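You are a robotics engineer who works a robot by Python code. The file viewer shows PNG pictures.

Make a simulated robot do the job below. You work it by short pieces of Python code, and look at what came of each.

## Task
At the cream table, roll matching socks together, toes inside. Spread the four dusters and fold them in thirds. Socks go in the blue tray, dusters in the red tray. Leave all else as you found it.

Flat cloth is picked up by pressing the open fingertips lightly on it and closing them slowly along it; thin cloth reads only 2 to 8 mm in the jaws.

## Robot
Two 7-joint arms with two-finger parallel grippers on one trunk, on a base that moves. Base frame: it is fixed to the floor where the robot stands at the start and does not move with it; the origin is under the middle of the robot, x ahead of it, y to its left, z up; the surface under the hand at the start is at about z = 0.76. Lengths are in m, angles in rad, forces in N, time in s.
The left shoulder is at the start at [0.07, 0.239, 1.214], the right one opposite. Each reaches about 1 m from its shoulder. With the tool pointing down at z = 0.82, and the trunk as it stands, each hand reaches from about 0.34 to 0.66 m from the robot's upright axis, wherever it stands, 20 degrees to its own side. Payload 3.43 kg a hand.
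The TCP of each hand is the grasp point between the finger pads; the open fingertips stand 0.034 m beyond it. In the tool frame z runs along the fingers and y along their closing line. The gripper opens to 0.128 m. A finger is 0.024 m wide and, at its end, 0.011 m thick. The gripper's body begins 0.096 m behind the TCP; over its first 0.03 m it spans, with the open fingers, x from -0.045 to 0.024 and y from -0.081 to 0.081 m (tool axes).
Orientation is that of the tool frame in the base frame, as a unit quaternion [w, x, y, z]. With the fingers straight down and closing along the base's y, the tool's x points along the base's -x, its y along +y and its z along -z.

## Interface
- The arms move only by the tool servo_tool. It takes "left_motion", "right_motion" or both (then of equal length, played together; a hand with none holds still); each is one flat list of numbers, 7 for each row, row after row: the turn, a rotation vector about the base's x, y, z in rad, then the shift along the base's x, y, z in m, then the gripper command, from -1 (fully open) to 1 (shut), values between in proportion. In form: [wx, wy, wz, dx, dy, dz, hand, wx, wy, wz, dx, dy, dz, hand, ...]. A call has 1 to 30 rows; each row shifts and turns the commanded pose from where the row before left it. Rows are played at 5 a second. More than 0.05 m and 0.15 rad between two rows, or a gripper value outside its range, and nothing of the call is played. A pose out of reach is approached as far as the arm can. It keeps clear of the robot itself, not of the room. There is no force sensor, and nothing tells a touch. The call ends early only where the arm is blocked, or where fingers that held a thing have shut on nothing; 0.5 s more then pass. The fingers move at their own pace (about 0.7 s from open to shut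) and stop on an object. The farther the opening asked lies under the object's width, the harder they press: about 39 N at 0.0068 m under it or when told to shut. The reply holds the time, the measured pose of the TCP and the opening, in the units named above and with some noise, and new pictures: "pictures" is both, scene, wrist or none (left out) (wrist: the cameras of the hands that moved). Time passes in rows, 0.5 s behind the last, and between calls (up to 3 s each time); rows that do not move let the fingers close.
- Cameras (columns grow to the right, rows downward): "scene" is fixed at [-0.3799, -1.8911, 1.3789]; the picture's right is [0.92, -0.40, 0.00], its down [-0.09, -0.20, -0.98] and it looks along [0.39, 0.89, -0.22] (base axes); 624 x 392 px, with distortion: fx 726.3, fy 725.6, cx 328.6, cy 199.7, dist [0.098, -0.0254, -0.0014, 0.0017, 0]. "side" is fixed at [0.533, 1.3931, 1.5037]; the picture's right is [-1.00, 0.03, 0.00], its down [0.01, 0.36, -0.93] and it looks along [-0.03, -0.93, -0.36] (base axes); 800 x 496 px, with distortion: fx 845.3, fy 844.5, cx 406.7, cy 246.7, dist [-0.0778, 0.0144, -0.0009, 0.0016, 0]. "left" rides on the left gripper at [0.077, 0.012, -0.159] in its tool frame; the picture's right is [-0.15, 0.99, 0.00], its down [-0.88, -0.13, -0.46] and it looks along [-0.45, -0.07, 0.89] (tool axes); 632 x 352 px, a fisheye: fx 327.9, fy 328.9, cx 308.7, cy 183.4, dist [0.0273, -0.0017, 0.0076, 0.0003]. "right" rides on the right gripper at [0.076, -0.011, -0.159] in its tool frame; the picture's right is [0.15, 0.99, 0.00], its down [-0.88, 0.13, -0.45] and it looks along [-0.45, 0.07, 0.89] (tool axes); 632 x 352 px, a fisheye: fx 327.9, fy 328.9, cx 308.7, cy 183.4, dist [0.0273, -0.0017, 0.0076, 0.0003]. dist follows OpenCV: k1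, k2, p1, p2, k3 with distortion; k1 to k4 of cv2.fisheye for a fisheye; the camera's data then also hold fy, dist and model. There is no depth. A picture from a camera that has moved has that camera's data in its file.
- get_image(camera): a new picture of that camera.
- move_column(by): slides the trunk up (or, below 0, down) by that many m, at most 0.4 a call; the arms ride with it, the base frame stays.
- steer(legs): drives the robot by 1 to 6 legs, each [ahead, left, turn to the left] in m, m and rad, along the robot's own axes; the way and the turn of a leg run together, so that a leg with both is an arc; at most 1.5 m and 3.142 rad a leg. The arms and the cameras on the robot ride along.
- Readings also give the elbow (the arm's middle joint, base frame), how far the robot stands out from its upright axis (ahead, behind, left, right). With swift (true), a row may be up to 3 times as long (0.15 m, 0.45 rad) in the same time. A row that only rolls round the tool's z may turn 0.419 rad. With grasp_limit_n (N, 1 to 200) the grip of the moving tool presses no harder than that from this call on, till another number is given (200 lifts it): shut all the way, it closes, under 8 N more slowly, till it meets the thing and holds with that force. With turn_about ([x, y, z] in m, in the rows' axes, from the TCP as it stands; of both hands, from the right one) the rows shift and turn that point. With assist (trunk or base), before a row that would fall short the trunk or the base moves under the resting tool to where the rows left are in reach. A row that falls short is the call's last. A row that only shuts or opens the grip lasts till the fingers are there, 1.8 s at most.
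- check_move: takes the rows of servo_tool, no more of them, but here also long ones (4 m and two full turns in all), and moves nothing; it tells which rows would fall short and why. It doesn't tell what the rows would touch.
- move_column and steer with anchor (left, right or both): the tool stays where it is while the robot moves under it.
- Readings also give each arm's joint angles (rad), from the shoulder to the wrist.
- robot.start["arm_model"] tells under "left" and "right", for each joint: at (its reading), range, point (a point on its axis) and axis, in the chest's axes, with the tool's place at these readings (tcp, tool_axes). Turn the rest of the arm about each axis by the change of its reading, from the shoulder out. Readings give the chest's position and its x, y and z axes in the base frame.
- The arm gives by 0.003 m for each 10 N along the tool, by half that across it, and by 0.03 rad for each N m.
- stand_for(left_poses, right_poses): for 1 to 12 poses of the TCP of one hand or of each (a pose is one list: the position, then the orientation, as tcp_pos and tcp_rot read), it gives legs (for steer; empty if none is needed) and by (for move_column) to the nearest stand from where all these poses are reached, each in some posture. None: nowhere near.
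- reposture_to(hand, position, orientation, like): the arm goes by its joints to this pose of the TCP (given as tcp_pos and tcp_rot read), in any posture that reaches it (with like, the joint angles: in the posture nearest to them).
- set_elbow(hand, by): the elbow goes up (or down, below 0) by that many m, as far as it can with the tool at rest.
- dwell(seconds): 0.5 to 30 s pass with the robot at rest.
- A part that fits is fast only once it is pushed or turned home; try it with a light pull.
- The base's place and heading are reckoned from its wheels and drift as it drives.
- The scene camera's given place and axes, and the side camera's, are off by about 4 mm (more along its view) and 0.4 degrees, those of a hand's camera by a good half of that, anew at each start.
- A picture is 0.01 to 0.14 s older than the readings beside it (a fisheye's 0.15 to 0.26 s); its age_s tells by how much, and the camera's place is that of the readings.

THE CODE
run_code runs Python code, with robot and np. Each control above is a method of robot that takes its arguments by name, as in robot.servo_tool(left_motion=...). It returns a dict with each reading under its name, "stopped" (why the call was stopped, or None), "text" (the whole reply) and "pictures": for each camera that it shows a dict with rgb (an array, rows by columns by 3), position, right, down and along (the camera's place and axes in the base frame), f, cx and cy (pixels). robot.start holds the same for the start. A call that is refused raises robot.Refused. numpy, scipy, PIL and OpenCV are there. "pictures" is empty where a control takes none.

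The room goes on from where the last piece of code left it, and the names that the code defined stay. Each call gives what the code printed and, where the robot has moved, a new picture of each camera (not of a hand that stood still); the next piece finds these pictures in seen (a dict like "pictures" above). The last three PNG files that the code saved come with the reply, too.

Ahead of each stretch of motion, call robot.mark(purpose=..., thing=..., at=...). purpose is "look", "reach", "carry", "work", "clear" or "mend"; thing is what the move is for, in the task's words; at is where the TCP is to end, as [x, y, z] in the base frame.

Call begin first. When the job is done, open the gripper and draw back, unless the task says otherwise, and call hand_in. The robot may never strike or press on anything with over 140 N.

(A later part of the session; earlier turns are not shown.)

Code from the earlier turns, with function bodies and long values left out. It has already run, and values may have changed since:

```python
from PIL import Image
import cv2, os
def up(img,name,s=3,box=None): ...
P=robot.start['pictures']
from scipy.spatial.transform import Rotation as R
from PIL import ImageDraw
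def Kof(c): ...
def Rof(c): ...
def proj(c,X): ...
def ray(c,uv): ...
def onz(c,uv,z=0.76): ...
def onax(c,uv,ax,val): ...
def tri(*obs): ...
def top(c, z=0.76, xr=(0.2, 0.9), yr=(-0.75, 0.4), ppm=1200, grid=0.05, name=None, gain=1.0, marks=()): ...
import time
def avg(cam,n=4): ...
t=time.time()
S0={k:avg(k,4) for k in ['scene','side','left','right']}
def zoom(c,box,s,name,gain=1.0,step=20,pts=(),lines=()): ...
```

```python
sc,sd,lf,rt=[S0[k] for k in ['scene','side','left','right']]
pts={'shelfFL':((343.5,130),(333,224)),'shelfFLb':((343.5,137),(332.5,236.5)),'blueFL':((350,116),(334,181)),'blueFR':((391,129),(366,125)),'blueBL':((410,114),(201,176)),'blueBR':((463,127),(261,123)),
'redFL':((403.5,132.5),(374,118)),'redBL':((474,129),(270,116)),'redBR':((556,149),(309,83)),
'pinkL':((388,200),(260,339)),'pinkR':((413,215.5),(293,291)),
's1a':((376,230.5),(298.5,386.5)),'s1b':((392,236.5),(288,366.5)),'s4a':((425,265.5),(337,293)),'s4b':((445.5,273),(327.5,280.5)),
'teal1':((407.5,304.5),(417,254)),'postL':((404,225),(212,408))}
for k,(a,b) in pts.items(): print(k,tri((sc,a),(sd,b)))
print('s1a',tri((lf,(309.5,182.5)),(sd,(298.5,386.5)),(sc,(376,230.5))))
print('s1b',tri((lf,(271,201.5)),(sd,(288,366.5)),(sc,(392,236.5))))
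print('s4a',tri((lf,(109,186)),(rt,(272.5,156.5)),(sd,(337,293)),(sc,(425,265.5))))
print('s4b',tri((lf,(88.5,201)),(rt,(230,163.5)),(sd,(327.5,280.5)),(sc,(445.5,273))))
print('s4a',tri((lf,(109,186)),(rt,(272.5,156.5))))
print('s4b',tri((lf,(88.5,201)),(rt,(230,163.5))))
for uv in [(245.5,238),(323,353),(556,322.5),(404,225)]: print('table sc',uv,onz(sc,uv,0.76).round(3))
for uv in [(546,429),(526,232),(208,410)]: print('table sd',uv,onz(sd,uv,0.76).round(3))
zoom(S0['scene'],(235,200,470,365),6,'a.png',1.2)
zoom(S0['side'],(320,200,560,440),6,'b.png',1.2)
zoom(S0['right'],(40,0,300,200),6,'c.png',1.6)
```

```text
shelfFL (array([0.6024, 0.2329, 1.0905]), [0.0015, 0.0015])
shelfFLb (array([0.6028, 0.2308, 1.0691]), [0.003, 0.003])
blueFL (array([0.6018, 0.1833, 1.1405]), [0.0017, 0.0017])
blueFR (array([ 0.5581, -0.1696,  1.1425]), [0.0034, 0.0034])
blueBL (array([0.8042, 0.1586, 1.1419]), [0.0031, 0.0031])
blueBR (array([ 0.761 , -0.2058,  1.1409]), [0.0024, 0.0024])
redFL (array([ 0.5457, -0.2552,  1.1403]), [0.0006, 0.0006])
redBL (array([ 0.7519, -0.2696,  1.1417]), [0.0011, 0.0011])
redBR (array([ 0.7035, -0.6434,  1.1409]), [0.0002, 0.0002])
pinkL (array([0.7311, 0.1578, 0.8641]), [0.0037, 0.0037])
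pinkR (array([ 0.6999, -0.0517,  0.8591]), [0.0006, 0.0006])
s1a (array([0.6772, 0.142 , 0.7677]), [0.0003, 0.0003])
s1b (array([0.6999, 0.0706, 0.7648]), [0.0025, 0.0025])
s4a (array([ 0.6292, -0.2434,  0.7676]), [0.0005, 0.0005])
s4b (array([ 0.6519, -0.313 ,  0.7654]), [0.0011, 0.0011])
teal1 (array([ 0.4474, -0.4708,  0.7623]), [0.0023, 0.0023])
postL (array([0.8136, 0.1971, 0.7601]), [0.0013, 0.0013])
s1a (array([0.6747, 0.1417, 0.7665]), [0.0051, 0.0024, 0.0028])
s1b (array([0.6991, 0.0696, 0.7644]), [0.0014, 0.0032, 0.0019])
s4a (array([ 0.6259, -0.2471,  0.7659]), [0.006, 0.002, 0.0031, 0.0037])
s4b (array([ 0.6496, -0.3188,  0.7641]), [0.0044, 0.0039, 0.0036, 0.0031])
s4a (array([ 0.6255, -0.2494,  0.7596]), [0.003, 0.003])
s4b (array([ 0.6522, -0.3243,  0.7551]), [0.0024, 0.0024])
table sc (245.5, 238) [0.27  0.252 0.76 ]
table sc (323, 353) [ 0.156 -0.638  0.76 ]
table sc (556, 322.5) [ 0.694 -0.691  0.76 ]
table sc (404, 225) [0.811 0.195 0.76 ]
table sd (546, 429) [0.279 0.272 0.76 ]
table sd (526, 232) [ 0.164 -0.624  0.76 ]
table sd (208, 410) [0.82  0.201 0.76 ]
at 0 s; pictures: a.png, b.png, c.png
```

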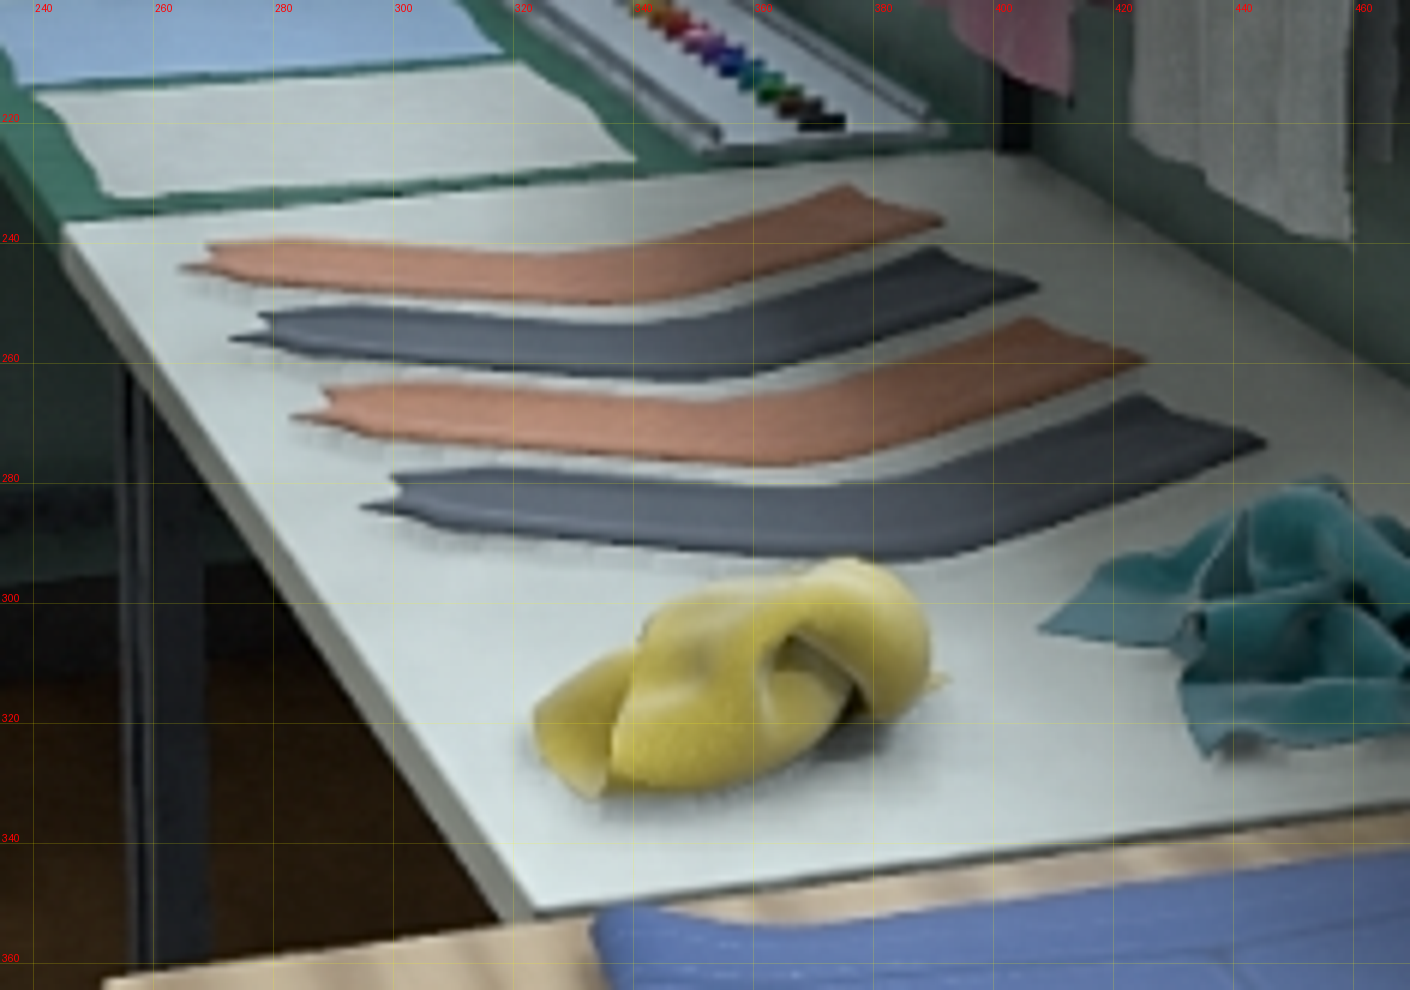

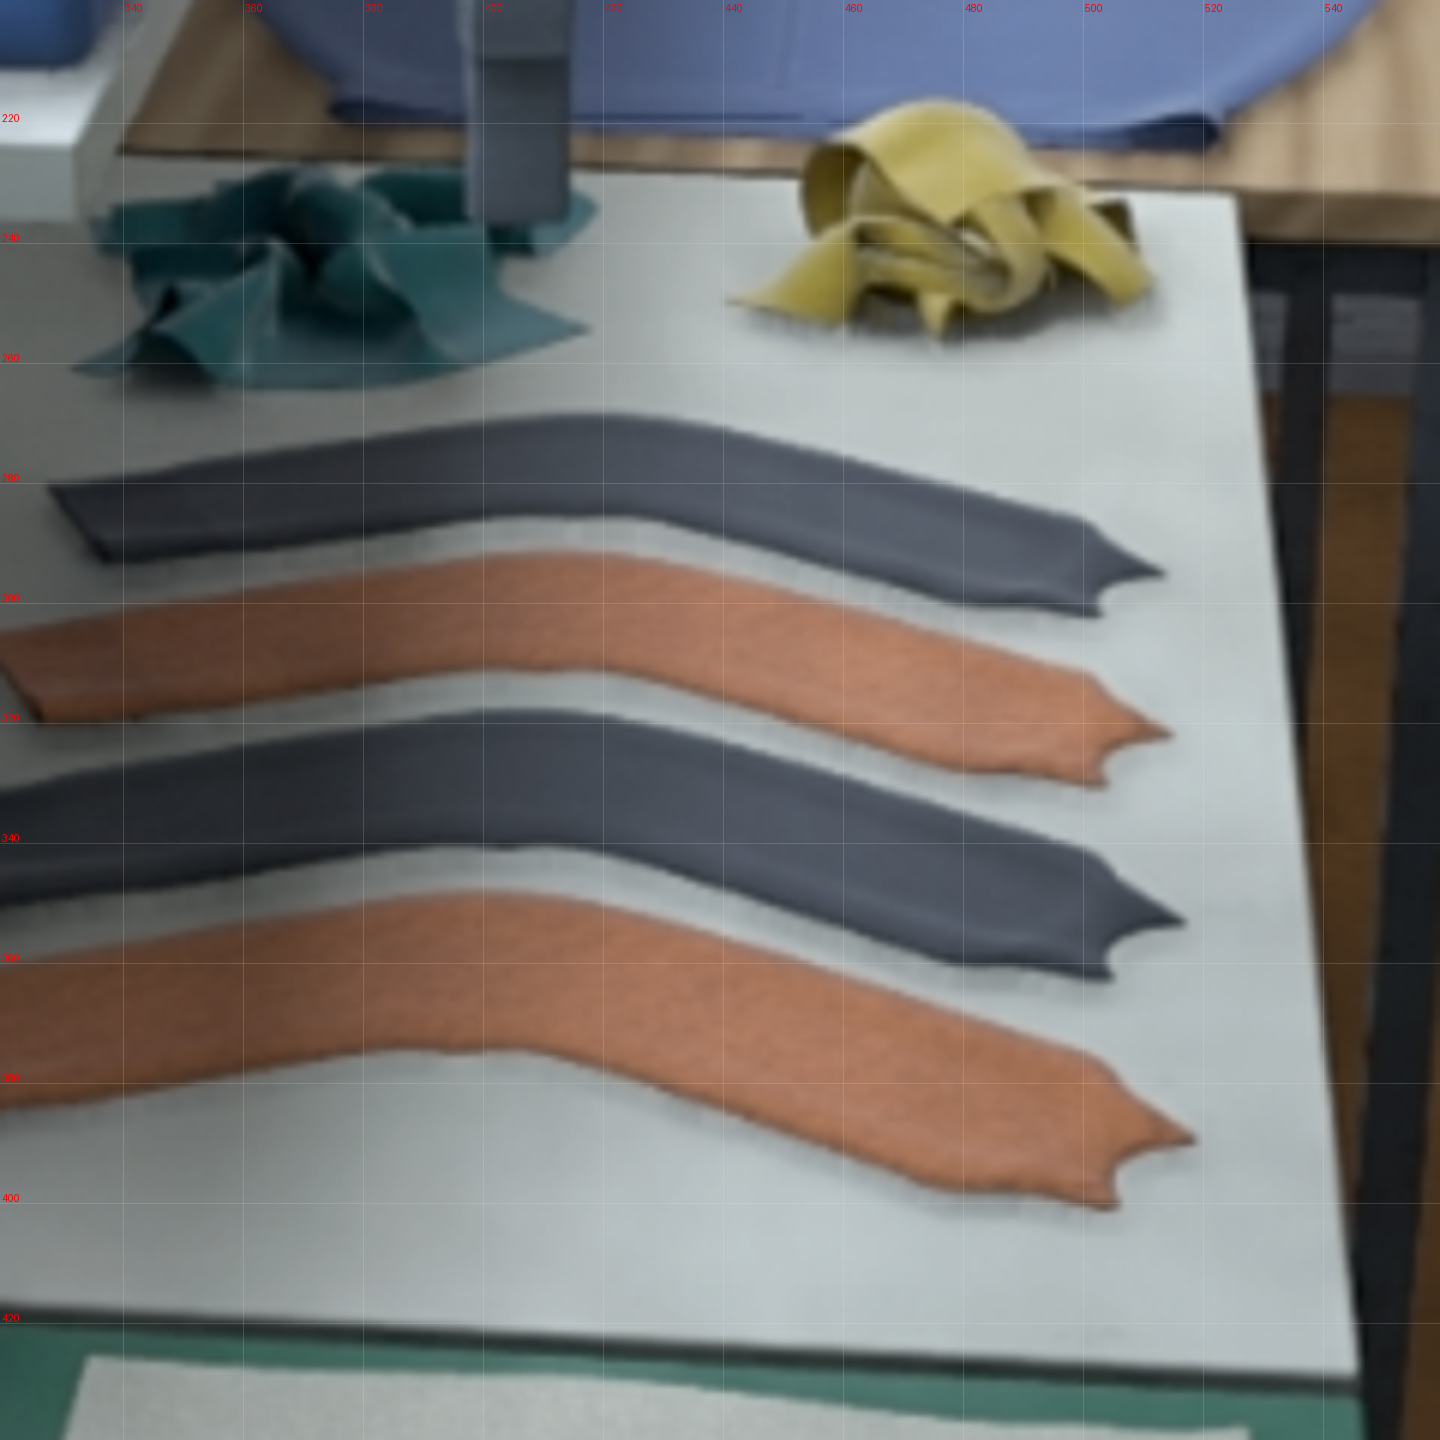

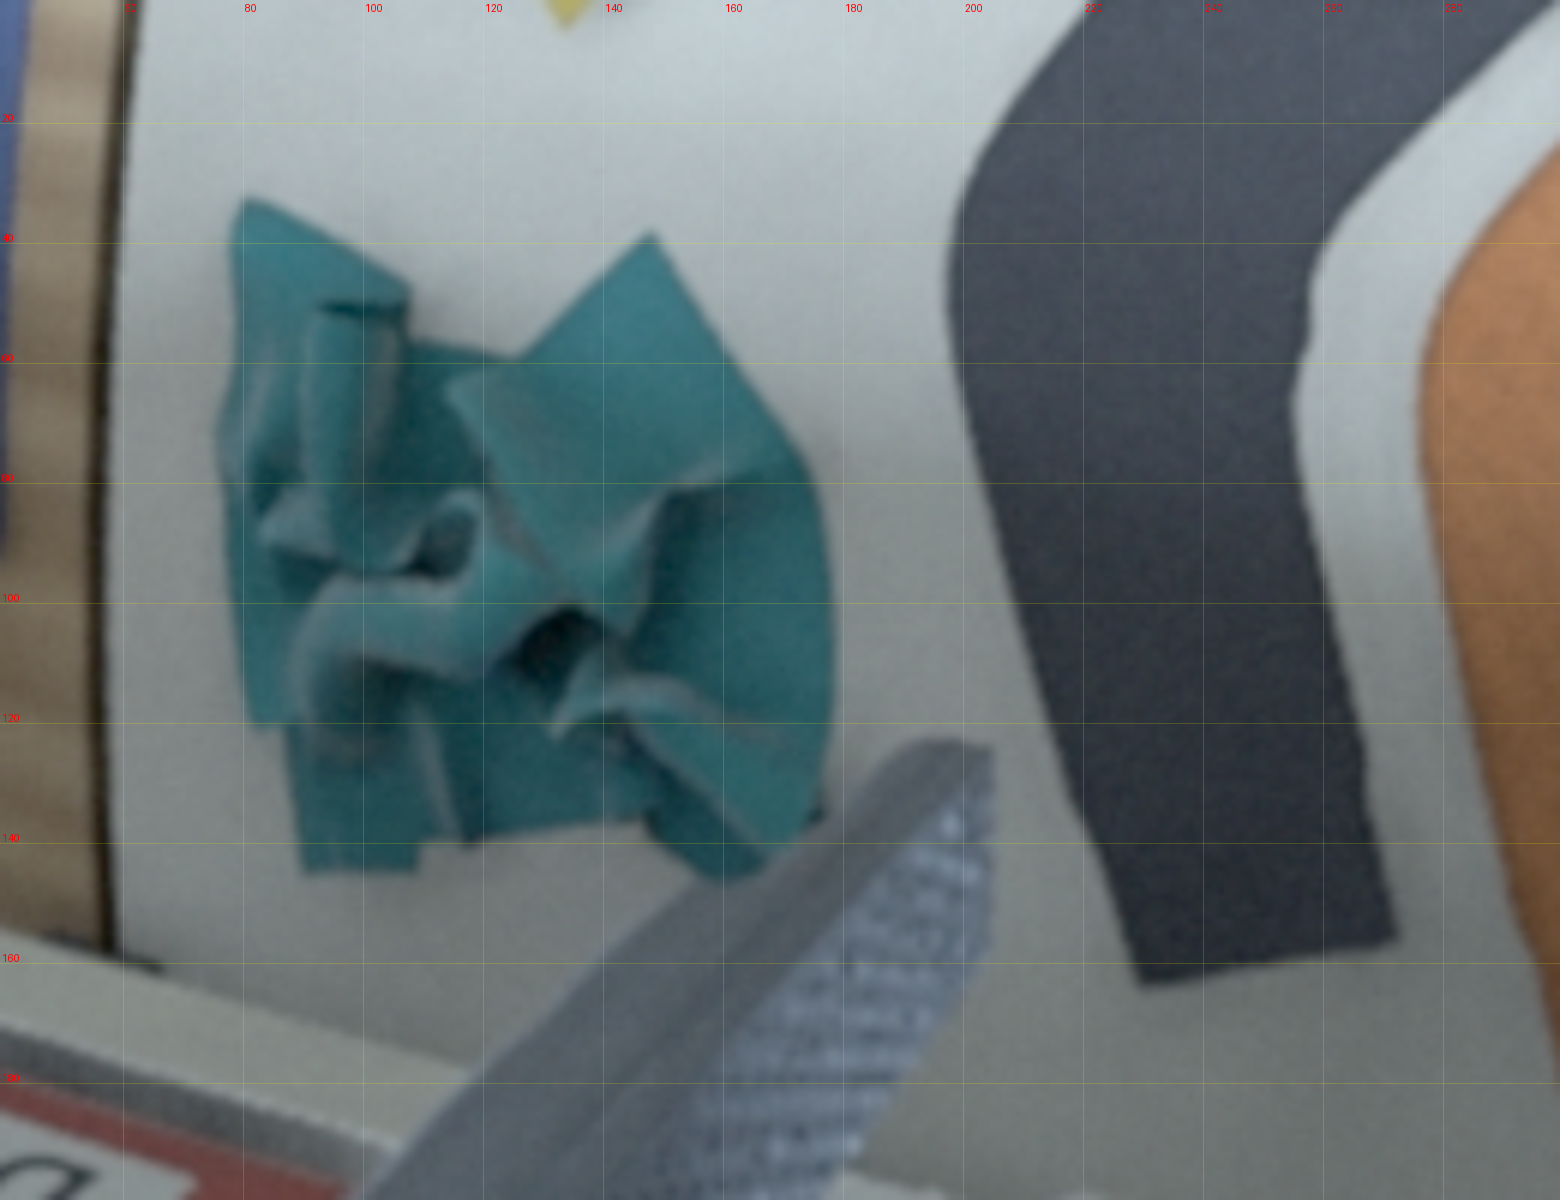

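```python
from scipy.optimize import least_squares
AM=robot.start['arm_model']
ST=dict(robot.start)
def q2R(q): return R.from_quat([q[1],q[2],q[3],q[0]]).as_matrix()
def R2q(M):
    q=R.from_matrix(M).as_quat(); return [float(q[3]),float(q[0]),float(q[1]),float(q[2])]
def rod(a,t):
    K=np.array([[0,-a[2],a[1]],[a[2],0,-a[0]],[-a[1],a[0],0]]); return np.eye(3)+np.sin(t)*K+(1-np.cos(t))*K@K
MD={}
for h in AM:
    m=AM[h]; ax=np.array(m['axis']); ax/=np.linalg.norm(ax,axis=1)[:,None]
    MD[h]=dict(at=np.array(m['at']),rg=np.array(m['range']),pt=np.array(m['point']),ax=ax,tcp=np.array(m['tcp']),Rt=R.from_matrix(np.array(m['tool_axes']).T).as_matrix())
def chest(st=None):
    st=st or ST
    return np.array(st['chest position']),R.from_matrix(np.array(st['chest axes']).T).as_matrix()
def fk(h,q,ch=None,full=False):
    m=MD[h]; cp,cR=ch or chest()
    Rm=cR.copy(); t=cp.copy(); pts=[];axs=[]
    for i in range(7):
        pts.append(Rm@m['pt'][i]+t); axs.append(Rm@m['ax'][i])
        Ri=rod(m['ax'][i],q[i]-m['at'][i]); t=t+Rm@(m['pt'][i]-Ri@m['pt'][i]); Rm=Rm@Ri
    p=Rm@m['tcp']+t; Ro=Rm@m['Rt']
    return (p,Ro,np.array(pts),np.array(axs)) if full else (p,Ro)
def ik(h,p,Ro,q0,ch=None,w=0.01,qref=None,wv=None):
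    m=MD[h]; qref=np.array(q0 if qref is None else qref,float); wv=np.ones(7)*w if wv is None else np.asarray(wv)
    def f(q):
        a,b=fk(h,q,ch); return np.r_[(a-p)*10,R.from_matrix(b@Ro.T).as_rotvec()*3,wv*(q-qref)]
    lo=m['rg'][:,0]+0.03;hi=m['rg'][:,1]-0.03
    r=least_squares(f,np.clip(q0,lo+1e-4,hi-1e-4),bounds=(lo,hi),max_nfev=60)
    e=f(r.x); return r.x,np.linalg.norm(e[:3])/10,np.linalg.norm(e[3:6])/3
for h in ['left','right']:
    p,Ro,pts_,axs=fk(h,ST[h+'_joint angles'],full=True); print(h,p.round(4),ST[h+'_tcp_pos'],Ro.round(3))
    p,Ro,pts_,axs=fk(h,np.zeros(7),(np.zeros(3),np.eye(3)),full=True); print(pts_.round(3),axs.round(2),p.round(3),Ro.round(2))
TH=np.radians(-7.3)
U=np.array([np.cos(TH),np.sin(TH),0]);V=np.array([-np.sin(TH),np.cos(TH),0]);Z=np.array([0,0,1.])
def T(u,v,z): return u*U+v*V+z*Z
def toT(p): p=np.asarray(p,float); return np.stack([p@U,p@V,p@Z],-1)
r=robot.check_move(right_motion=[0,0,3.0,0,0,0,-1, 0,0,3.0,0,0,0,-1]); print(r['text'])
r=robot.check_move(right_motion=[0,0,-3.0,0,0,0,-1, 0,0,-3.0,0,0,0,-1]); print(r)
```

```text
left [0.4904 0.1666 1.1074] [0.4947, 0.1662, 1.1049] [[-1.     0.001  0.006]
 [ 0.001  1.     0.   ]
 [-0.006  0.    -1.   ]]
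[[ 0.065  0.164  0.001]
 [ 0.065  0.24   0.001]
 [ 0.066  0.24  -0.128]
 [ 0.1    0.24  -0.428]
 [ 0.067  0.24  -0.535]
 [ 0.068  0.239 -0.764]
 [ 0.068  0.24  -0.819]] [[ 0. -1.  0.]
 [ 1.  0.  0.]
 [-0.  0.  1.]
 [-0. -1.  0.]
 [-0.  0.  1.]
 [-0. -1.  0.]
 [-0.  0.  1.]] [ 0.069  0.239 -1.   ] [[-1.  0.  0.]
 [ 0.  1. -0.]
 [-0. -0. -1.]]
right [ 0.4763 -0.2065  1.1253] [0.4807, -0.2063, 1.1232] [[-1.     0.001  0.006]
 [ 0.001  1.    -0.002]
 [-0.006 -0.002 -1.   ]]
[[ 0.065 -0.163  0.001]
 [ 0.065 -0.239  0.001]
 [ 0.066 -0.239 -0.128]
 [ 0.099 -0.239 -0.428]
 [ 0.067 -0.239 -0.536]
 [ 0.068 -0.239 -0.764]
 [ 0.068 -0.239 -0.819]] [[ 0. -1.  0.]
 [-1. -0. -0.]
 [ 0. -0. -1.]
 [ 0. -1.  0.]
 [ 0. -0. -1.]
 [ 0. -1.  0.]
 [ 0. -0. -1.]] [ 0.069 -0.239 -1.   ] [[-1. -0.  0.]
 [-0.  1. -0.]
 [-0. -0. -1.]]
right hand would fall short: row 1, 2 (row 1: joint 6, 7 at its end (1 is at the shoulder); short by 0.002 m and 1.676 rad; another posture of the arm reaches the last pose; with assist the robot looks for a place from which the rows are in reach)
{'stopped': None, 'text': 'right hand would fall short: row 2 (row 2: joint 3, 7 at its end (1 is at the shoulder); short by 0.002 m and 0.75 rad; another posture of the arm reaches the last pose; with assist the robot looks for a place from which the rows are in reach)', 'right hand would fall short': 'row 2 (row 2: joint 3, 7 at its end (1 is at the shoulder); short by 0.002 m and 0.75 rad; another posture of the arm reaches the last pose; with assist the robot looks for a place from which the rows are in reach)', 'pictures': {}}
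at 0 s; pictures: scene, side
```

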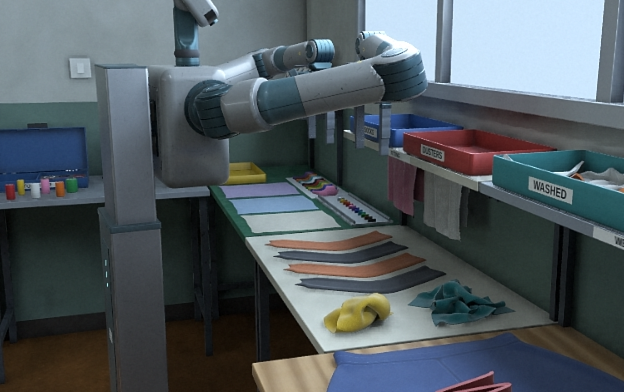

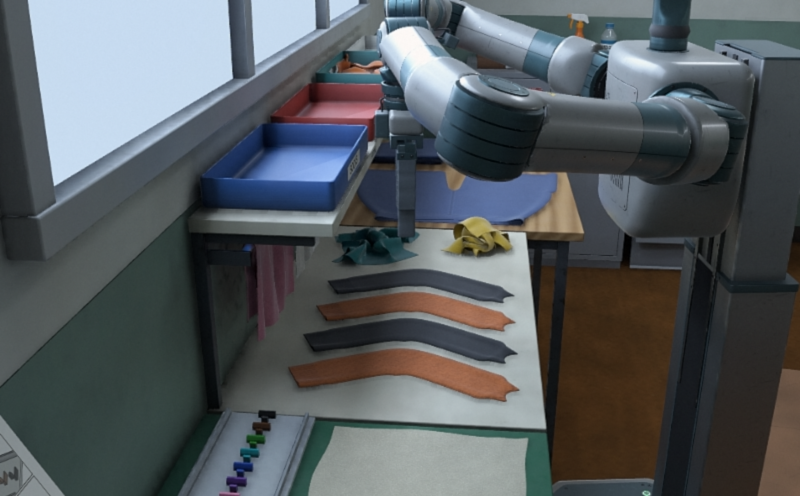

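```python
def topT(c,z=0.76,ur=(0.2,0.82),vr=(-0.65,0.35),ppm=1400,grid=0.05,name=None,gain=1.0,marks=(),lines=()):
    H=int((ur[1]-ur[0])*ppm);W=int((vr[1]-vr[0])*ppm)
    us=ur[1]-(np.arange(H)+.5)/ppm; vs=vr[1]-(np.arange(W)+.5)/ppm
    X=us[:,None,None]*U+vs[None,:,None]*V+z*Z
    uv=proj(c,X).astype(np.float32)
    im=cv2.remap(np.asarray(c['rgb']).astype(np.uint8),uv[...,0],uv[...,1],cv2.INTER_CUBIC)
    if gain!=1: im=(255*(im/255.)**(1/gain)).astype(np.uint8)
    im=Image.fromarray(im);d=ImageDraw.Draw(im,'RGBA')
    if grid:
        for x in np.arange(np.ceil(ur[0]/grid-1e-6)*grid,ur[1],grid):
            r=(ur[1]-x)*ppm; d.line([(0,r),(W,r)],fill=(255,255,0,60)); d.text((2,r-11),'%.2f'%x,fill=(255,0,0,255))
        for y in np.arange(np.ceil(vr[0]/grid-1e-6)*grid,vr[1],grid):
            cc=(vr[1]-y)*ppm; d.line([(cc,0),(cc,H)],fill=(255,255,0,60)); d.text((cc+2,2),'%.2f'%y,fill=(255,0,0,255))
    for m in marks:
        r=(ur[1]-m[0])*ppm;cc=(vr[1]-m[1])*ppm; d.ellipse([cc-4,r-4,cc+4,r+4],outline=(255,0,255,255),width=2)
    for Ln in lines: d.line([((vr[1]-m[1])*ppm,(ur[1]-m[0])*ppm) for m in Ln],fill=(0,255,255,220))
    if name: im.save(name)
    return im
topT(sd,0.765,name='a.png',gain=1.2)
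zoom(sd,(500,0,800,496),3,'b.png',1.6,step=50)
def box_lines(u0,u1,v0,v1,z0,z1):
    L=[[T(u0,v0,z),T(u0,v1,z),T(u1,v1,z),T(u1,v0,z),T(u0,v0,z)] for z in (z0,z1)]
    return L+[[T(u,v,z0),T(u,v,z1)] for u in (u0,u1) for v in (v0,v1)]
Ls=box_lines(.24,.79,-.606,.295,.74,.76)+box_lines(.568,.79,-.606,.30,1.069,1.09)+box_lines(.574,.779,-.10,.258,1.09,1.141)+box_lines(.574,.779,-.55,-.18,1.09,1.141)+[[T(.725,-.6,1.02),T(.725,.29,1.02)]]
zoom(sd,(0,0,560,496),2.5,'c.png',1.4,step=50,lines=Ls)
print(toT(onz(sd,(775,380),0)),toT(onz(sd,(775,480),0)),toT(onz(sd,(560,485),0.2)))
for uv in [(52,257),(8,257),(50,205),(254,78)]:
    for u in (0.74,0.77,0.80):
        v=ray(sd,uv);p=sd['position'];t=(u-p@U)/(v@U);print(uv,toT(p+t*v).round(3))
for uv in [(500,108),(600,124),(500,91),(600,103)]:
    for u in (0.74,0.77,0.80):
        v=ray(sc,uv);p=sc['position'];t=(u-p@U)/(v@U);print('sc',uv,toT(p+t*v).round(3))
```

```text
[-0.69903617 -1.24082694  0.        ] [-0.52246643 -0.64720076  0.        ] [ 0.13794876 -0.306911    0.2       ]
(52, 257) [0.74  0.781 1.222]
(52, 257) [0.77  0.729 1.2  ]
(52, 257) [0.8   0.678 1.178]
(8, 257) [0.74  0.849 1.249]
(8, 257) [0.77  0.802 1.229]
(8, 257) [0.8   0.756 1.21 ]
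(50, 205) [0.74  0.77  1.268]
(50, 205) [0.77  0.718 1.25 ]
(50, 205) [0.8   0.665 1.232]
(254, 78) [0.74  0.071 1.261]
(254, 78) [ 0.77  -0.035  1.242]
(254, 78) [ 0.8   -0.142  1.223]
sc (500, 108) [ 0.74  -0.371  1.215]
sc (500, 108) [ 0.77  -0.318  1.209]
sc (500, 108) [ 0.8   -0.265  1.204]
sc (600, 124) [ 0.74  -0.741  1.217]
sc (600, 124) [ 0.77  -0.701  1.212]
sc (600, 124) [ 0.8   -0.66   1.206]
sc (500, 91) [ 0.74  -0.367  1.254]
sc (500, 91) [ 0.77  -0.314  1.25 ]
sc (500, 91) [ 0.8   -0.26   1.246]
sc (600, 103) [ 0.74  -0.736  1.256]
sc (600, 103) [ 0.77  -0.695  1.252]
sc (600, 103) [ 0.8   -0.654  1.247]
at 0 s; pictures: a.png, b.png, c.png
```

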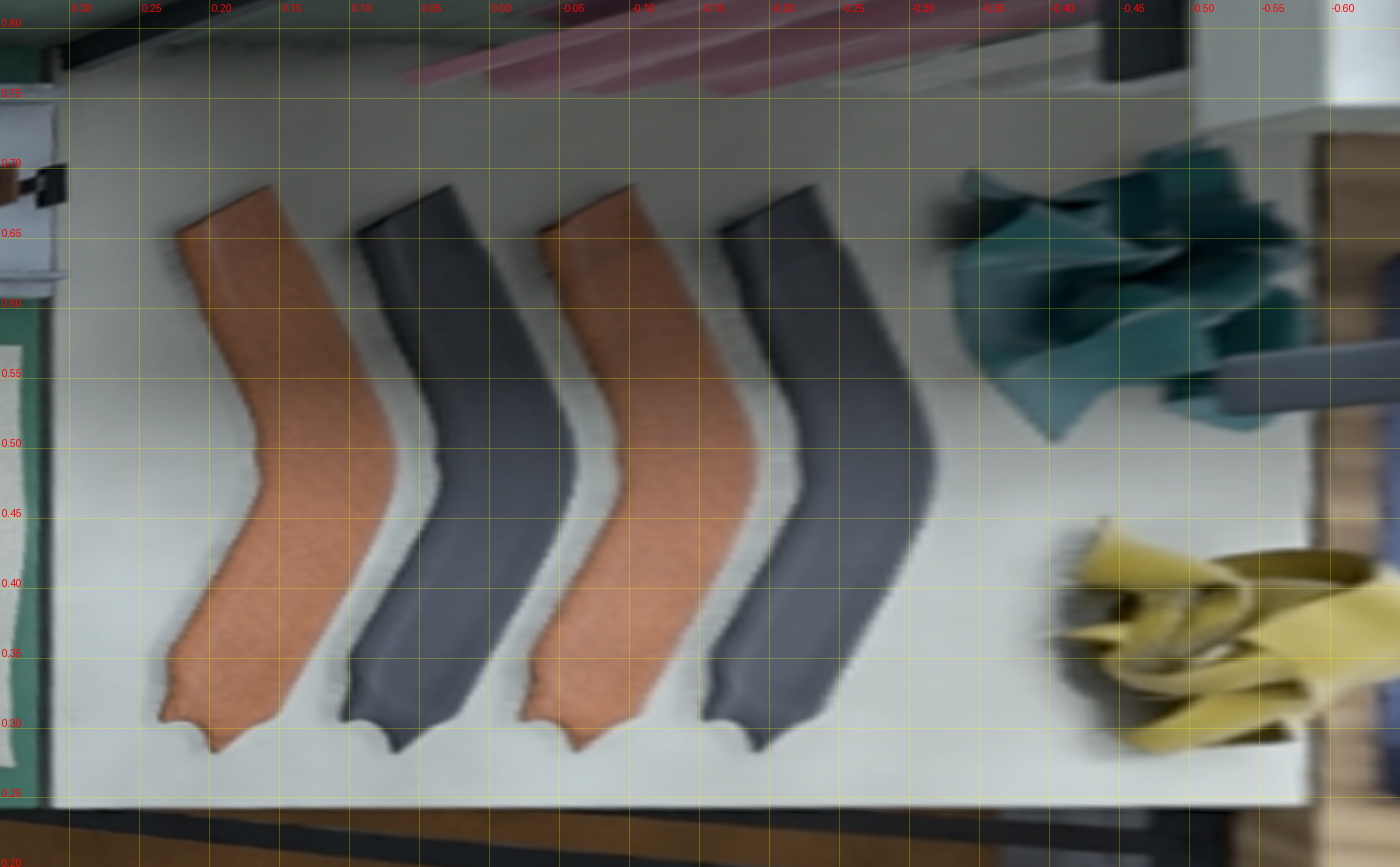

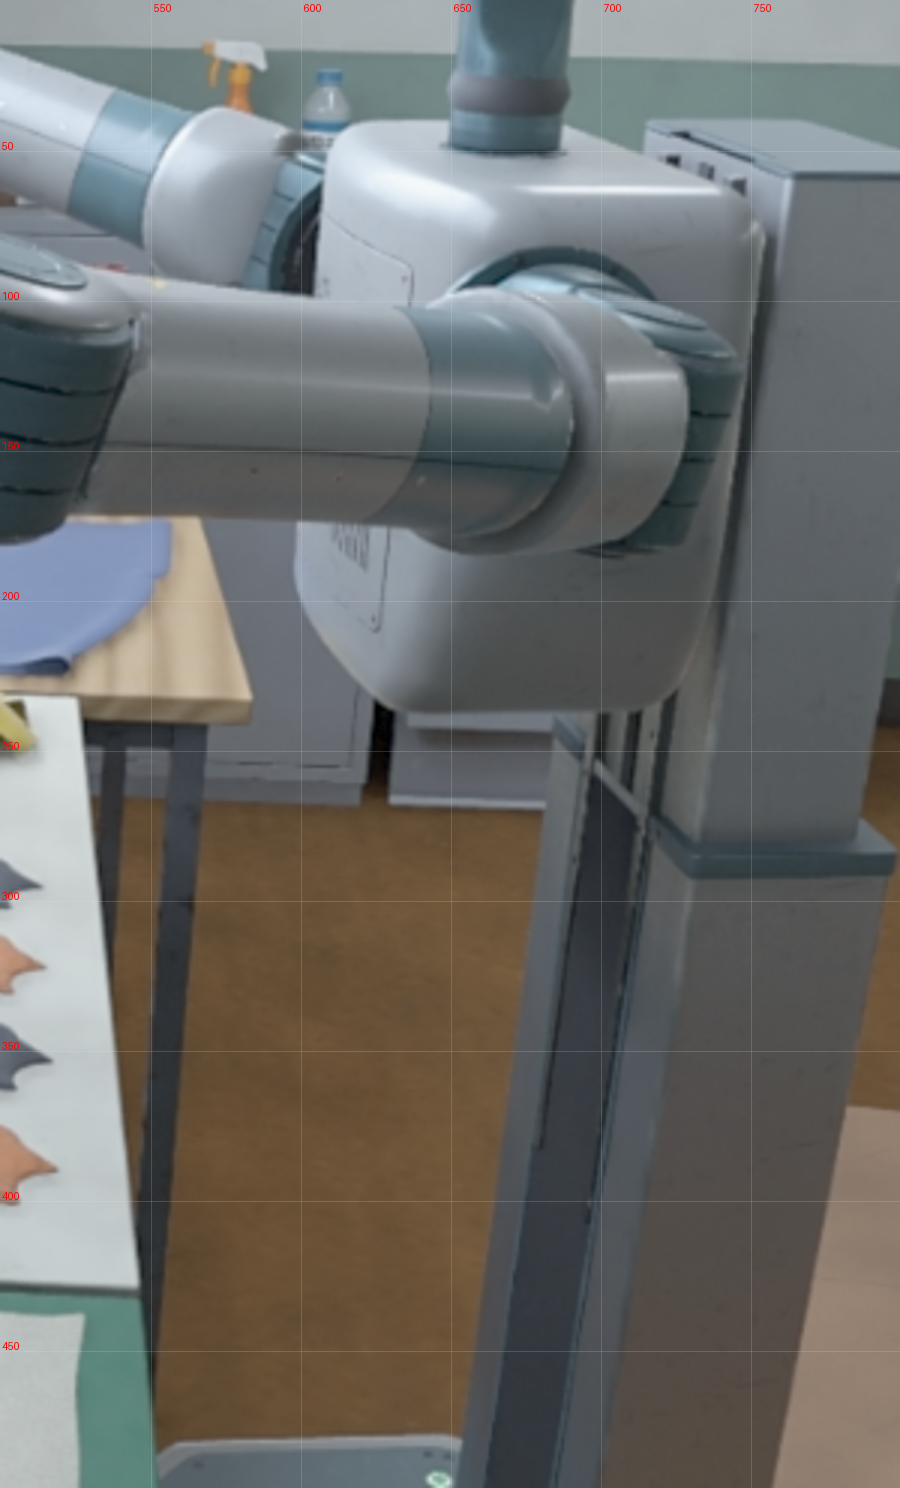

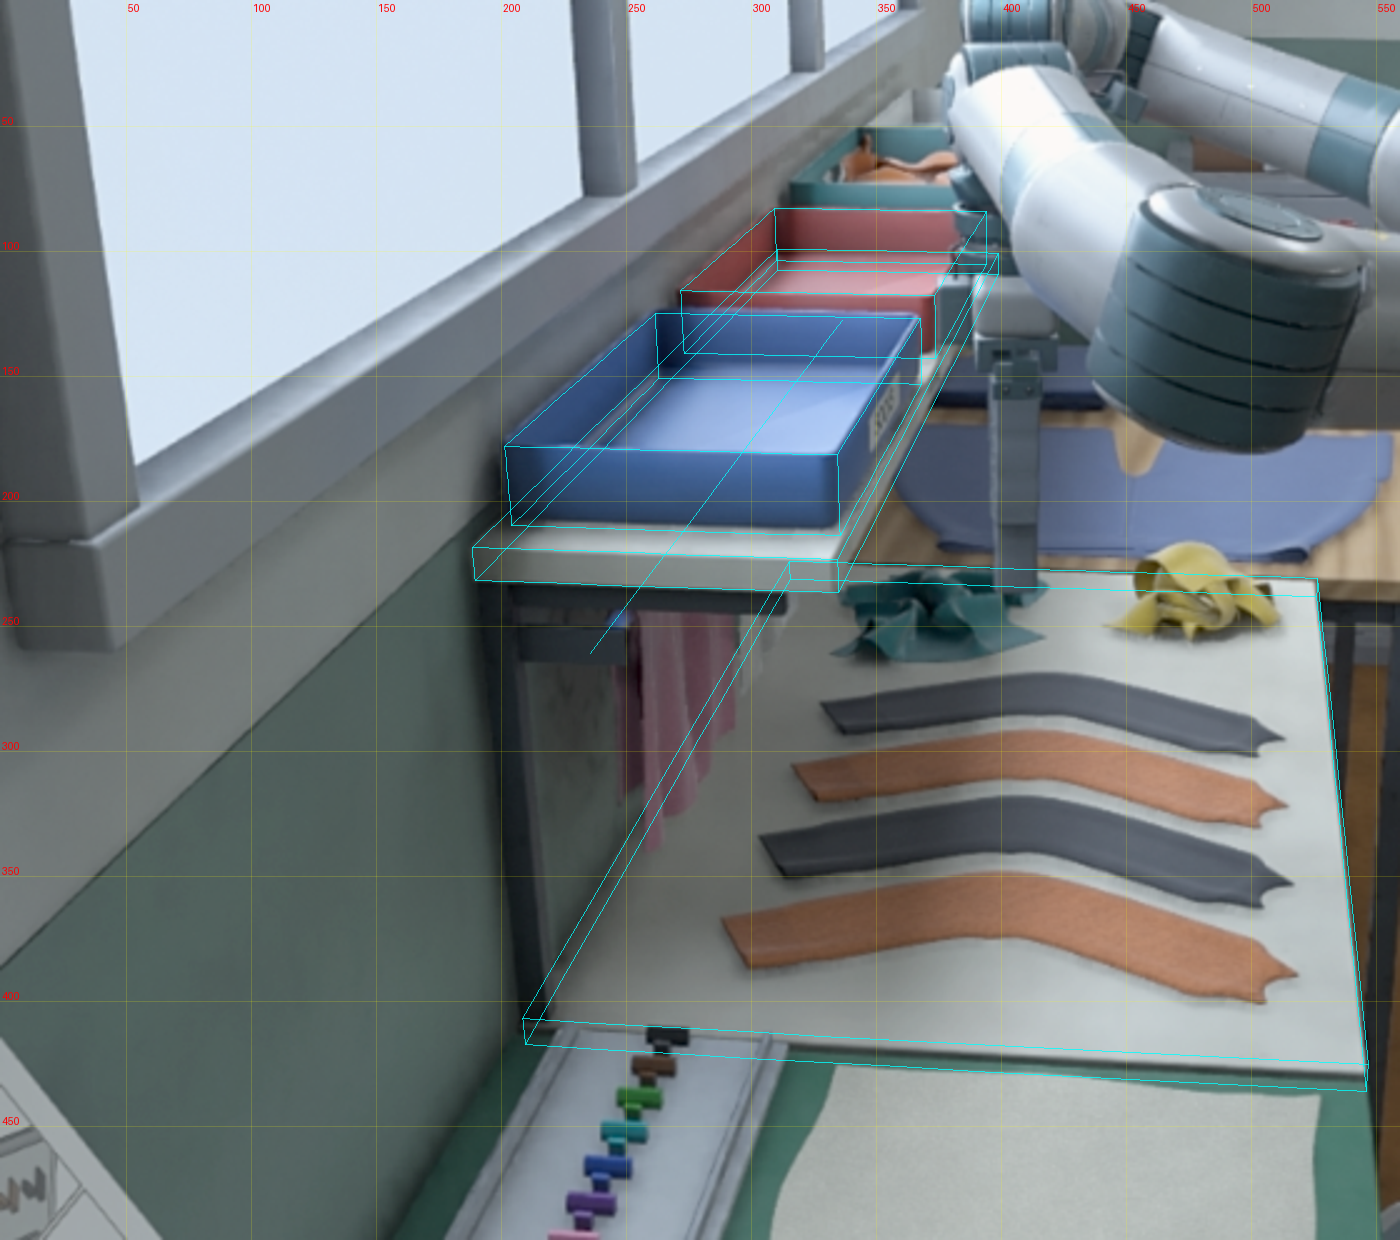

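```python
from scipy.interpolate import PchipInterpolator
from scipy.spatial.transform import Slerp, RotationSpline
rad=np.radians; deg=np.degrees
def Rz(a): return rod([0,0,1],a)
def Ry(a): return rod([0,1,0],a)
def Rx(a): return rod([1,0,0],a)
D0=np.diag([-1.,1,-1])
def ori(yaw=0,tilt=0,spin=0,side=0):
    return Rz(TH+rad(yaw))@Ry(-rad(tilt))@Rx(rad(side))@D0@Rz(rad(spin))
def G(w): return float(np.clip(1-2*w/0.128,-1,1))
BOX={'table':(.24,.79,-.606,.31,.72,.76),'shelf':(.568,.79,-1.5,.31,1.069,1.09),'wall':(.79,1,-2,2,0,2.5),'sill':(.75,.8,-2,.8,1.21,1.26),'win':(.76,.8,-2,.8,1.26,2.2),
 'bF':(.574,.58,-.1,.258,1.09,1.141),'bB':(.773,.779,-.1,.258,1.09,1.141),'bL':(.574,.779,.252,.258,1.09,1.141),'bR':(.574,.779,-.1,-.094,1.09,1.141),
 'rF':(.574,.58,-.55,-.18,1.09,1.141),'rB':(.773,.779,-.55,-.18,1.09,1.141),'rL':(.574,.779,-.186,-.18,1.09,1.141),'rR':(.574,.779,-.55,-.544,1.09,1.141),
 'teal':(.56,.79,-1.1,-.68,1.09,1.17),'wood':(.14,.79,-1.6,-.61,.7,.77),'green':(.24,.79,.31,1.3,.7,.78),'rail':(.705,.725,-.6,.3,1.015,1.035),'brk':(.59,.79,.28,.305,1.05,1.07),'brk2':(.59,.79,-.606,-.58,1.05,1.07),'postL':(.765,.79,.28,.305,.76,1.07),'postR':(.765,.79,-.606,-.58,.76,1.07)}
def spheres(h,q,ch=None,w=0.128):
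    p,Ro,pt,ax=fk(h,q,ch,True); S=[]
    for t in np.linspace(0,1,7): S.append((pt[1]+(pt[3]-pt[1])*t,0.065,'upper'))
    S.append((pt[3],0.08,'elbow'))
    for t in np.linspace(0,1,5): S.append((pt[4]+(pt[5]-pt[4])*t,0.058,'fore'))
    S.append((pt[5],0.066,'wrist'));S.append((pt[6],0.05,'wrist'))
    return S+hand_sph(p,Ro,w)
def hand_sph(p,Ro,w=0.128):
    S=[]
    for y in (-.06,-.03,0,.03,.06):
        for x in (-.024,.003):
            for z in (-.117,-.135): S.append((p+Ro@[x,y,z],0.024,'body'))
    S.append((p+Ro@[.077,0,-.165],0.03,'cam'));S.append((p+Ro@[0,0,-.17],0.05,'flange'))
    for s in (-1,1):
        for z in (-.08,-.055,-.03,-.005): S.append((p+Ro@[0,s*(w/2+.008),z],0.014,'finger'))
    return S
def clear(S,skip=()):
    C=toT(np.array([s[0] for s in S]));r=np.array([s[1] for s in S]);best=(9,'','')
    for k,b in BOX.items():
        if k in skip: continue
        lo=np.array(b[0::2]);hi=np.array(b[1::2]);d=np.linalg.norm(np.maximum(np.maximum(lo-C,C-hi),0),axis=1)-r
        i=d.argmin()
        if d[i]<best[0]: best=(round(float(d[i]),3),S[i][2],k)
    return best
def between(A,B):
    a=np.array([s[0] for s in A]);b=np.array([s[0] for s in B])
    d=np.linalg.norm(a[:,None]-b[None],axis=2)-np.array([s[1] for s in A])[:,None]-np.array([s[1] for s in B])[None]
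    i,j=np.unravel_index(d.argmin(),d.shape); return round(float(d[i,j]),3),A[i][2],B[j][2]
def stand(u,v,z=1.2137,hd=0): return (T(u,v,z)+Rz(TH+rad(hd))@[0.008,0,-0.002],Rz(TH+rad(hd)))
def margin(h,q): rg=MD[h]['rg']; return float(np.min(np.minimum(q-rg[:,0],rg[:,1]-q)))
def tip(u,v,z,Ro):
    # TCP for the middle of the fingertips over (u,v), lowest corner at height z
    low=abs(Ro[2,0])*0.012
    return T(u,v,z+low)-Ro[:,2]*0.034
qL=np.array(ST['left_joint angles']);qR=np.array(ST['right_joint angles'])
for st_ in [(-0.08,-0.02,1.2137),(-0.1,-0.03,1.2137),(-0.1,-0.03,1.12),(0,0,1.2137)]:
    ch=stand(*st_);print(st_)
    for k in (0,3):
        Rl=ori(-28,10);Rr=ori(23,35)
        a,e1,e2=ik('left',tip(.345,.185-.13*k,.76,Rl),Rl,qL,ch);b,e3,e4=ik('right',tip(.63,.172-.13*k,.76,Rr),Rr,qR,ch)
        A=spheres('left',a,ch,.05);B=spheres('right',b,ch,.05)
        print(k,a.round(2),round(e1,3),b.round(2),round(e3,3),clear(A,['table']),clear(B,['table']),between(A,B))
    Rl=ori(0,25);a,e1,e2=ik('left',tip(.68,.12,1.11,Rl),Rl,qL,ch);print('tray',a.round(2),round(e1,3),clear(spheres('left',a,ch,.05)))
    Rl=ori(0,0);a,e1,e2=ik('left',tip(.66,.12,1.11,Rl),Rl,qL,ch);print('tray',a.round(2),round(e1,3),clear(spheres('left',a,ch,.05)))
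```

```text
(-0.08, -0.02, 1.2137)
0 [ 1.25  0.89 -1.84  2.36 -2.25  1.29 -2.04] 0.0 [ 1.33 -0.08 -1.87  1.27 -2.35  0.98 -1.85] 0.0 (0.081, 'finger', 'green') (0.048, 'wrist', 'shelf') (0.079, 'wrist', 'wrist')
3 [ 1.31 -0.13 -1.84  1.77 -2.05  1.38 -1.65] 0.0 [ 1.25  0.78 -1.73  1.76 -2.38  0.8  -2.22] 0.0 (0.09, 'elbow', 'shelf') (0.048, 'wrist', 'shelf') (0.079, 'wrist', 'wrist')
tray [ 1.82  0.49 -1.57  1.53 -1.73  1.48 -2.09] 0.0 (0.046, 'finger', 'shelf')
tray [ 1.8   0.32 -1.54  1.06 -1.42  1.77 -2.38] 0.0 (0.034, 'wrist', 'win')
(-0.1, -0.03, 1.2137)
0 [ 1.27  0.91 -1.83  2.31 -2.21  1.25 -2.1 ] 0.0 [ 1.33 -0.12 -1.88  1.16 -2.29  0.93 -1.91] 0.0 (0.081, 'finger', 'green') (0.048, 'wrist', 'shelf') (0.079, 'wrist', 'wrist')
3 [ 1.31 -0.09 -1.83  1.75 -2.04  1.36 -1.69] 0.0 [ 1.26  0.73 -1.73  1.69 -2.34  0.79 -2.25] 0.0 (0.107, 'elbow', 'shelf') (0.048, 'wrist', 'shelf') (0.079, 'wrist', 'wrist')
tray [ 1.82  0.48 -1.58  1.46 -1.72  1.46 -2.16] 0.0 (0.046, 'finger', 'shelf')
tray [ 1.8   0.29 -1.56  0.94 -1.44  1.77 -2.47] 0.0 (0.034, 'wrist', 'win')
(-0.1, -0.03, 1.12)
0 [ 1.42  0.94 -1.72  2.42 -1.98  1.37 -2.11] 0.0 [ 1.47 -0.08 -1.81  1.29 -2.19  1.04 -1.93] 0.0 (0.081, 'finger', 'green') (0.048, 'wrist', 'shelf') (0.079, 'wrist', 'wrist')
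3 [ 1.47 -0.09 -1.73  1.84 -1.88  1.44 -1.67] 0.0 [ 1.41  0.78 -1.7   1.8  -2.2   0.91 -2.3 ] 0.0 (0.094, 'elbow', 'shelf') (0.048, 'wrist', 'shelf') (0.079, 'wrist', 'wrist')
tray [ 1.94  0.43 -1.54  1.32 -1.63  1.56 -2.25] 0.0 (0.046, 'finger', 'shelf')
tray [ 1.92  0.19 -1.54  0.71 -1.41  1.9  -2.59] 0.0 (0.034, 'wrist', 'win')
(0, 0, 1.2137)
0 [ 0.85  0.86 -1.49  2.48 -2.35  1.57 -2.05] 0.019 [ 1.29  0.01 -1.86  1.59 -2.49  1.17 -1.67] 0.0 (0.081, 'finger', 'green') (0.004, 'elbow', 'shelf') (0.056, 'wrist', 'wrist')
3 [ 1.26 -0.23 -1.87  1.86 -2.1   1.47 -1.46] 0.0 [ 1.18  0.92 -1.72  2.01 -2.54  0.88 -2.1 ] 0.0 (0.026, 'elbow', 'shelf') (0.048, 'wrist', 'shelf') (0.079, 'wrist', 'wrist')
tray [ 1.83  0.54 -1.54  1.81 -1.73  1.55 -1.87] 0.0 (0.046, 'finger', 'shelf')
tray [ 1.8   0.43 -1.5   1.44 -1.38  1.76 -2.1 ] 0.0 (0.034, 'wrist', 'win')
at 0 s; pictures: none, as the robot has not moved
```

```python
CMD={}
def sync(r,force=False):
    global ST
    ST=dict(ST); ST.update({k:v for k,v in r.items() if k!='pictures'})
    for h in ('left','right'):
        if h+'_tcp_pos' not in r: continue
        p=np.array(r[h+'_tcp_pos']);Ro=q2R(r[h+'_tcp_rot'])
        if force or h not in CMD: CMD[h]=[p,Ro,CMD[h][2] if h in CMD else -1.]
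sync(robot.start,True)
def show(r=None):
    r=r or ST
    print('t',r['clock'],'stopped',r.get('stopped'),'chest',toT(r['chest position']).round(3))
    for h in ('left','right'):
        p=np.array(r[h+'_tcp_pos']);Ro=q2R(r[h+'_tcp_rot'])
        print(h,toT(p).round(4),'err',(toT(p-CMD[h][0])*1000).round(1),'rot',round(deg(np.linalg.norm(R.from_matrix(Ro@CMD[h][1].T).as_rotvec())),1),'w',r[h+'_gripper_width'],'q',np.round(r[h+'_joint angles'],2),'el',toT(r[h+'_elbow']).round(2),clear(spheres(h,np.array(r[h+'_joint angles']),None,r[h+'_gripper_width']),['table']))
def ang(A,B): return np.linalg.norm(R.from_matrix(A@B.T).as_rotvec())
def plan(L=None,Rt=None,v=0.2,w=0.6,n=None,ease=True,start=None):
    W={h:[tuple((start or CMD)[h])]+list(x) for h,x in (('left',L),('right',Rt)) if x is not None}
    for h in W:
        for i in range(1,len(W[h])):
            W[h][i]=tuple(W[h][i][k] if (k<len(W[h][i]) and W[h][i][k] is not None) else W[h][i-1][k] for k in range(3))
    m=len(next(iter(W.values())))
    dur=[max(0.1,*[max(np.linalg.norm(x[i+1][0]-x[i][0])/v,ang(x[i+1][1],x[i][1])/w,abs(x[i+1][2]-x[i][2])*0.3) for x in W.values()]) for i in range(m-1)]
    s=np.r_[0,np.cumsum(dur)];N=n or int(np.ceil(s[-1]*5))+(1 if ease else 0)
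    while True:
        sp=np.ones(N)
        if ease and N>=3: sp[0]=.5;sp[-1]=.45
        ss=np.clip(np.r_[0,np.cumsum(sp)]/sp.sum()*s[-1],0,s[-1]);out={};ok=True
        for h,x in W.items():
            pp=toT(np.array([a[0] for a in x]));pp=PchipInterpolator(s,pp)(ss);pp=pp[:,:1]*U+pp[:,1:2]*V+pp[:,2:]*Z
            rr=Slerp(s,R.from_matrix([a[1] for a in x]))(ss).as_matrix();gg=np.interp(ss,s,[a[2] for a in x])
            out[h]=(pp,rr,gg)
            if np.linalg.norm(np.diff(pp,axis=0),axis=1).max()>0.0495: ok=False
            for i in range(N):
                rv=R.from_matrix(rr[i+1]@rr[i].T).as_rotvec()
                if np.linalg.norm(rv)>0.148: ok=False
        if ok: return out
        N+=1
def rows(tr):
    pp,rr,gg=tr
    return np.array([np.r_[R.from_matrix(rr[i+1]@rr[i].T).as_rotvec(),pp[i+1]-pp[i],np.clip(gg[i+1],-1,1)] for i in range(len(pp)-1)])
def sim(pl,verbose=True,skip=('table',),q0=None,ch=None):
    q={h:np.array(ST[h+'_joint angles']) for h in ('left','right')}
    if q0: q.update(q0)
    N=len(next(iter(pl.values()))[0]);worst={};bw=(9,)
    for i in range(1,N):
        S={}
        for h in q:
            g=CMD[h][2]
            if h in pl:
                q[h],e1,e2=ik(h,pl[h][0][i],pl[h][1][i],q[h],ch);g=pl[h][2][i]
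                if e1>0.004 or e2>0.03: print('  ik short',h,i,round(e1,3),round(e2,3),q[h].round(2))
            S[h]=spheres(h,q[h],ch,(1-g)*0.064)
            if h in pl:
                c=min(clear(S[h],skip),clear([s for s in S[h] if s[2]!='finger']))+(i,);worst[h]=min(worst.get(h,(9,)),c)
        bw=min(bw,between(S['left'],S['right'])+(i,))
    if verbose: print('rows',N-1,'worst',worst,'between',bw,{h:q[h].round(2) for h in pl})
    return q
def chk(pl):
    r=robot.check_move(**{h+'_motion':rows(t)[:30].ravel().tolist() for h,t in pl.items()});print(r['text']);return r
LOG=[]
def run(pl,pictures='none',quiet=False,**kw):
    Rw={h:rows(t) for h,t in pl.items()};N=len(next(iter(Rw.values())))
    k=int(np.ceil(N/30));cuts=np.linspace(0,N,k+1).round().astype(int)
    for a,b in zip(cuts[:-1],cuts[1:]):
        r=robot.servo_tool(**{h+'_motion':x[a:b].ravel().tolist() for h,x in Rw.items()},pictures=pictures if b==N else 'none',**kw)
        for h,t in pl.items(): CMD[h]=[t[0][b],t[1][b],float(t[2][b])]
        sync(r);LOG.append(r['text'])
        bad=r['stopped'] or any(np.linalg.norm(np.array(r[h+'_tcp_pos'])-CMD[h][0])>0.012 or ang(q2R(r[h+'_tcp_rot']),CMD[h][1])>0.08 for h in pl)
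        if bad:
            print('!!',r['text']);show();sync(r,True);raise RuntimeError('move fell short')
    if not quiet: show()
    return r
def go(L=None,Rt=None,v=0.2,w=0.6,n=None,ease=True,**kw): return run(plan(L,Rt,v,w,n,ease),**kw)
def mark(purpose,thing,at): robot.mark(purpose=purpose,thing=thing,at=[float(x) for x in at])
def look(*cams,n=2): return [avg(c,n) for c in cams]
mark('reach','orange sock',T(.345,-.075,.82))
r=robot.steer(legs=[[-0.101,-0.002,float(TH)]]);print(r['text']);sync(r,True);show()
```

```text
clock: 1.9
left_tcp_pos: [0.4181, 0.1026, 1.1042]
left_tcp_rot: [-0.001, 0.069, 0.998, 0.0]
left_gripper_width: 0.1279
left_joint angles: [1.787, 0.702, -1.466, 2.096, -1.306, 1.696, -1.723]
left_elbow: [0.376, 0.436, 1.292]
right_tcp_pos: [0.3536, -0.2646, 1.1225]
right_tcp_rot: [0.0, 0.067, 0.998, -0.001]
right_gripper_width: 0.1279
right_joint angles: [1.847, 0.801, -1.477, 2.136, -1.255, 1.71, -1.775]
right_elbow: [0.207, -0.566, 1.304]
trunk travel left (down, up): [-0.694, 0.246]
robot x, y, heading: [-0.0952, 0.0052, -0.135]
stands out: [0.54, 0.3, 0.56, 0.6]
chest position: [-0.0905, 0.0042, 1.2137]
chest axes: [[0.9907, -0.136, -0.0049], [0.136, 0.9907, 0.0], [0.0048, -0.0007, 1.0]]
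t 1.9 stopped None chest [-0.09  -0.007  1.214]
left [0.4017 0.1549 1.1042] err [0. 0. 0.] rot 0.0 w 0.1279 q [ 1.79  0.7  -1.47  2.1  -1.31  1.7  -1.72] el [0.32 0.48 1.29] (0.149, 'body', 'bF')
right [ 0.3844 -0.2175  1.1225] err [0. 0. 0.] rot 0.0 w 0.1279 q [ 1.85  0.8  -1.48  2.14 -1.25  1.71 -1.78] el [ 0.28 -0.54  1.3 ] (0.174, 'body', 'rL')
at 2 s; pictures: scene, right, left, side
```

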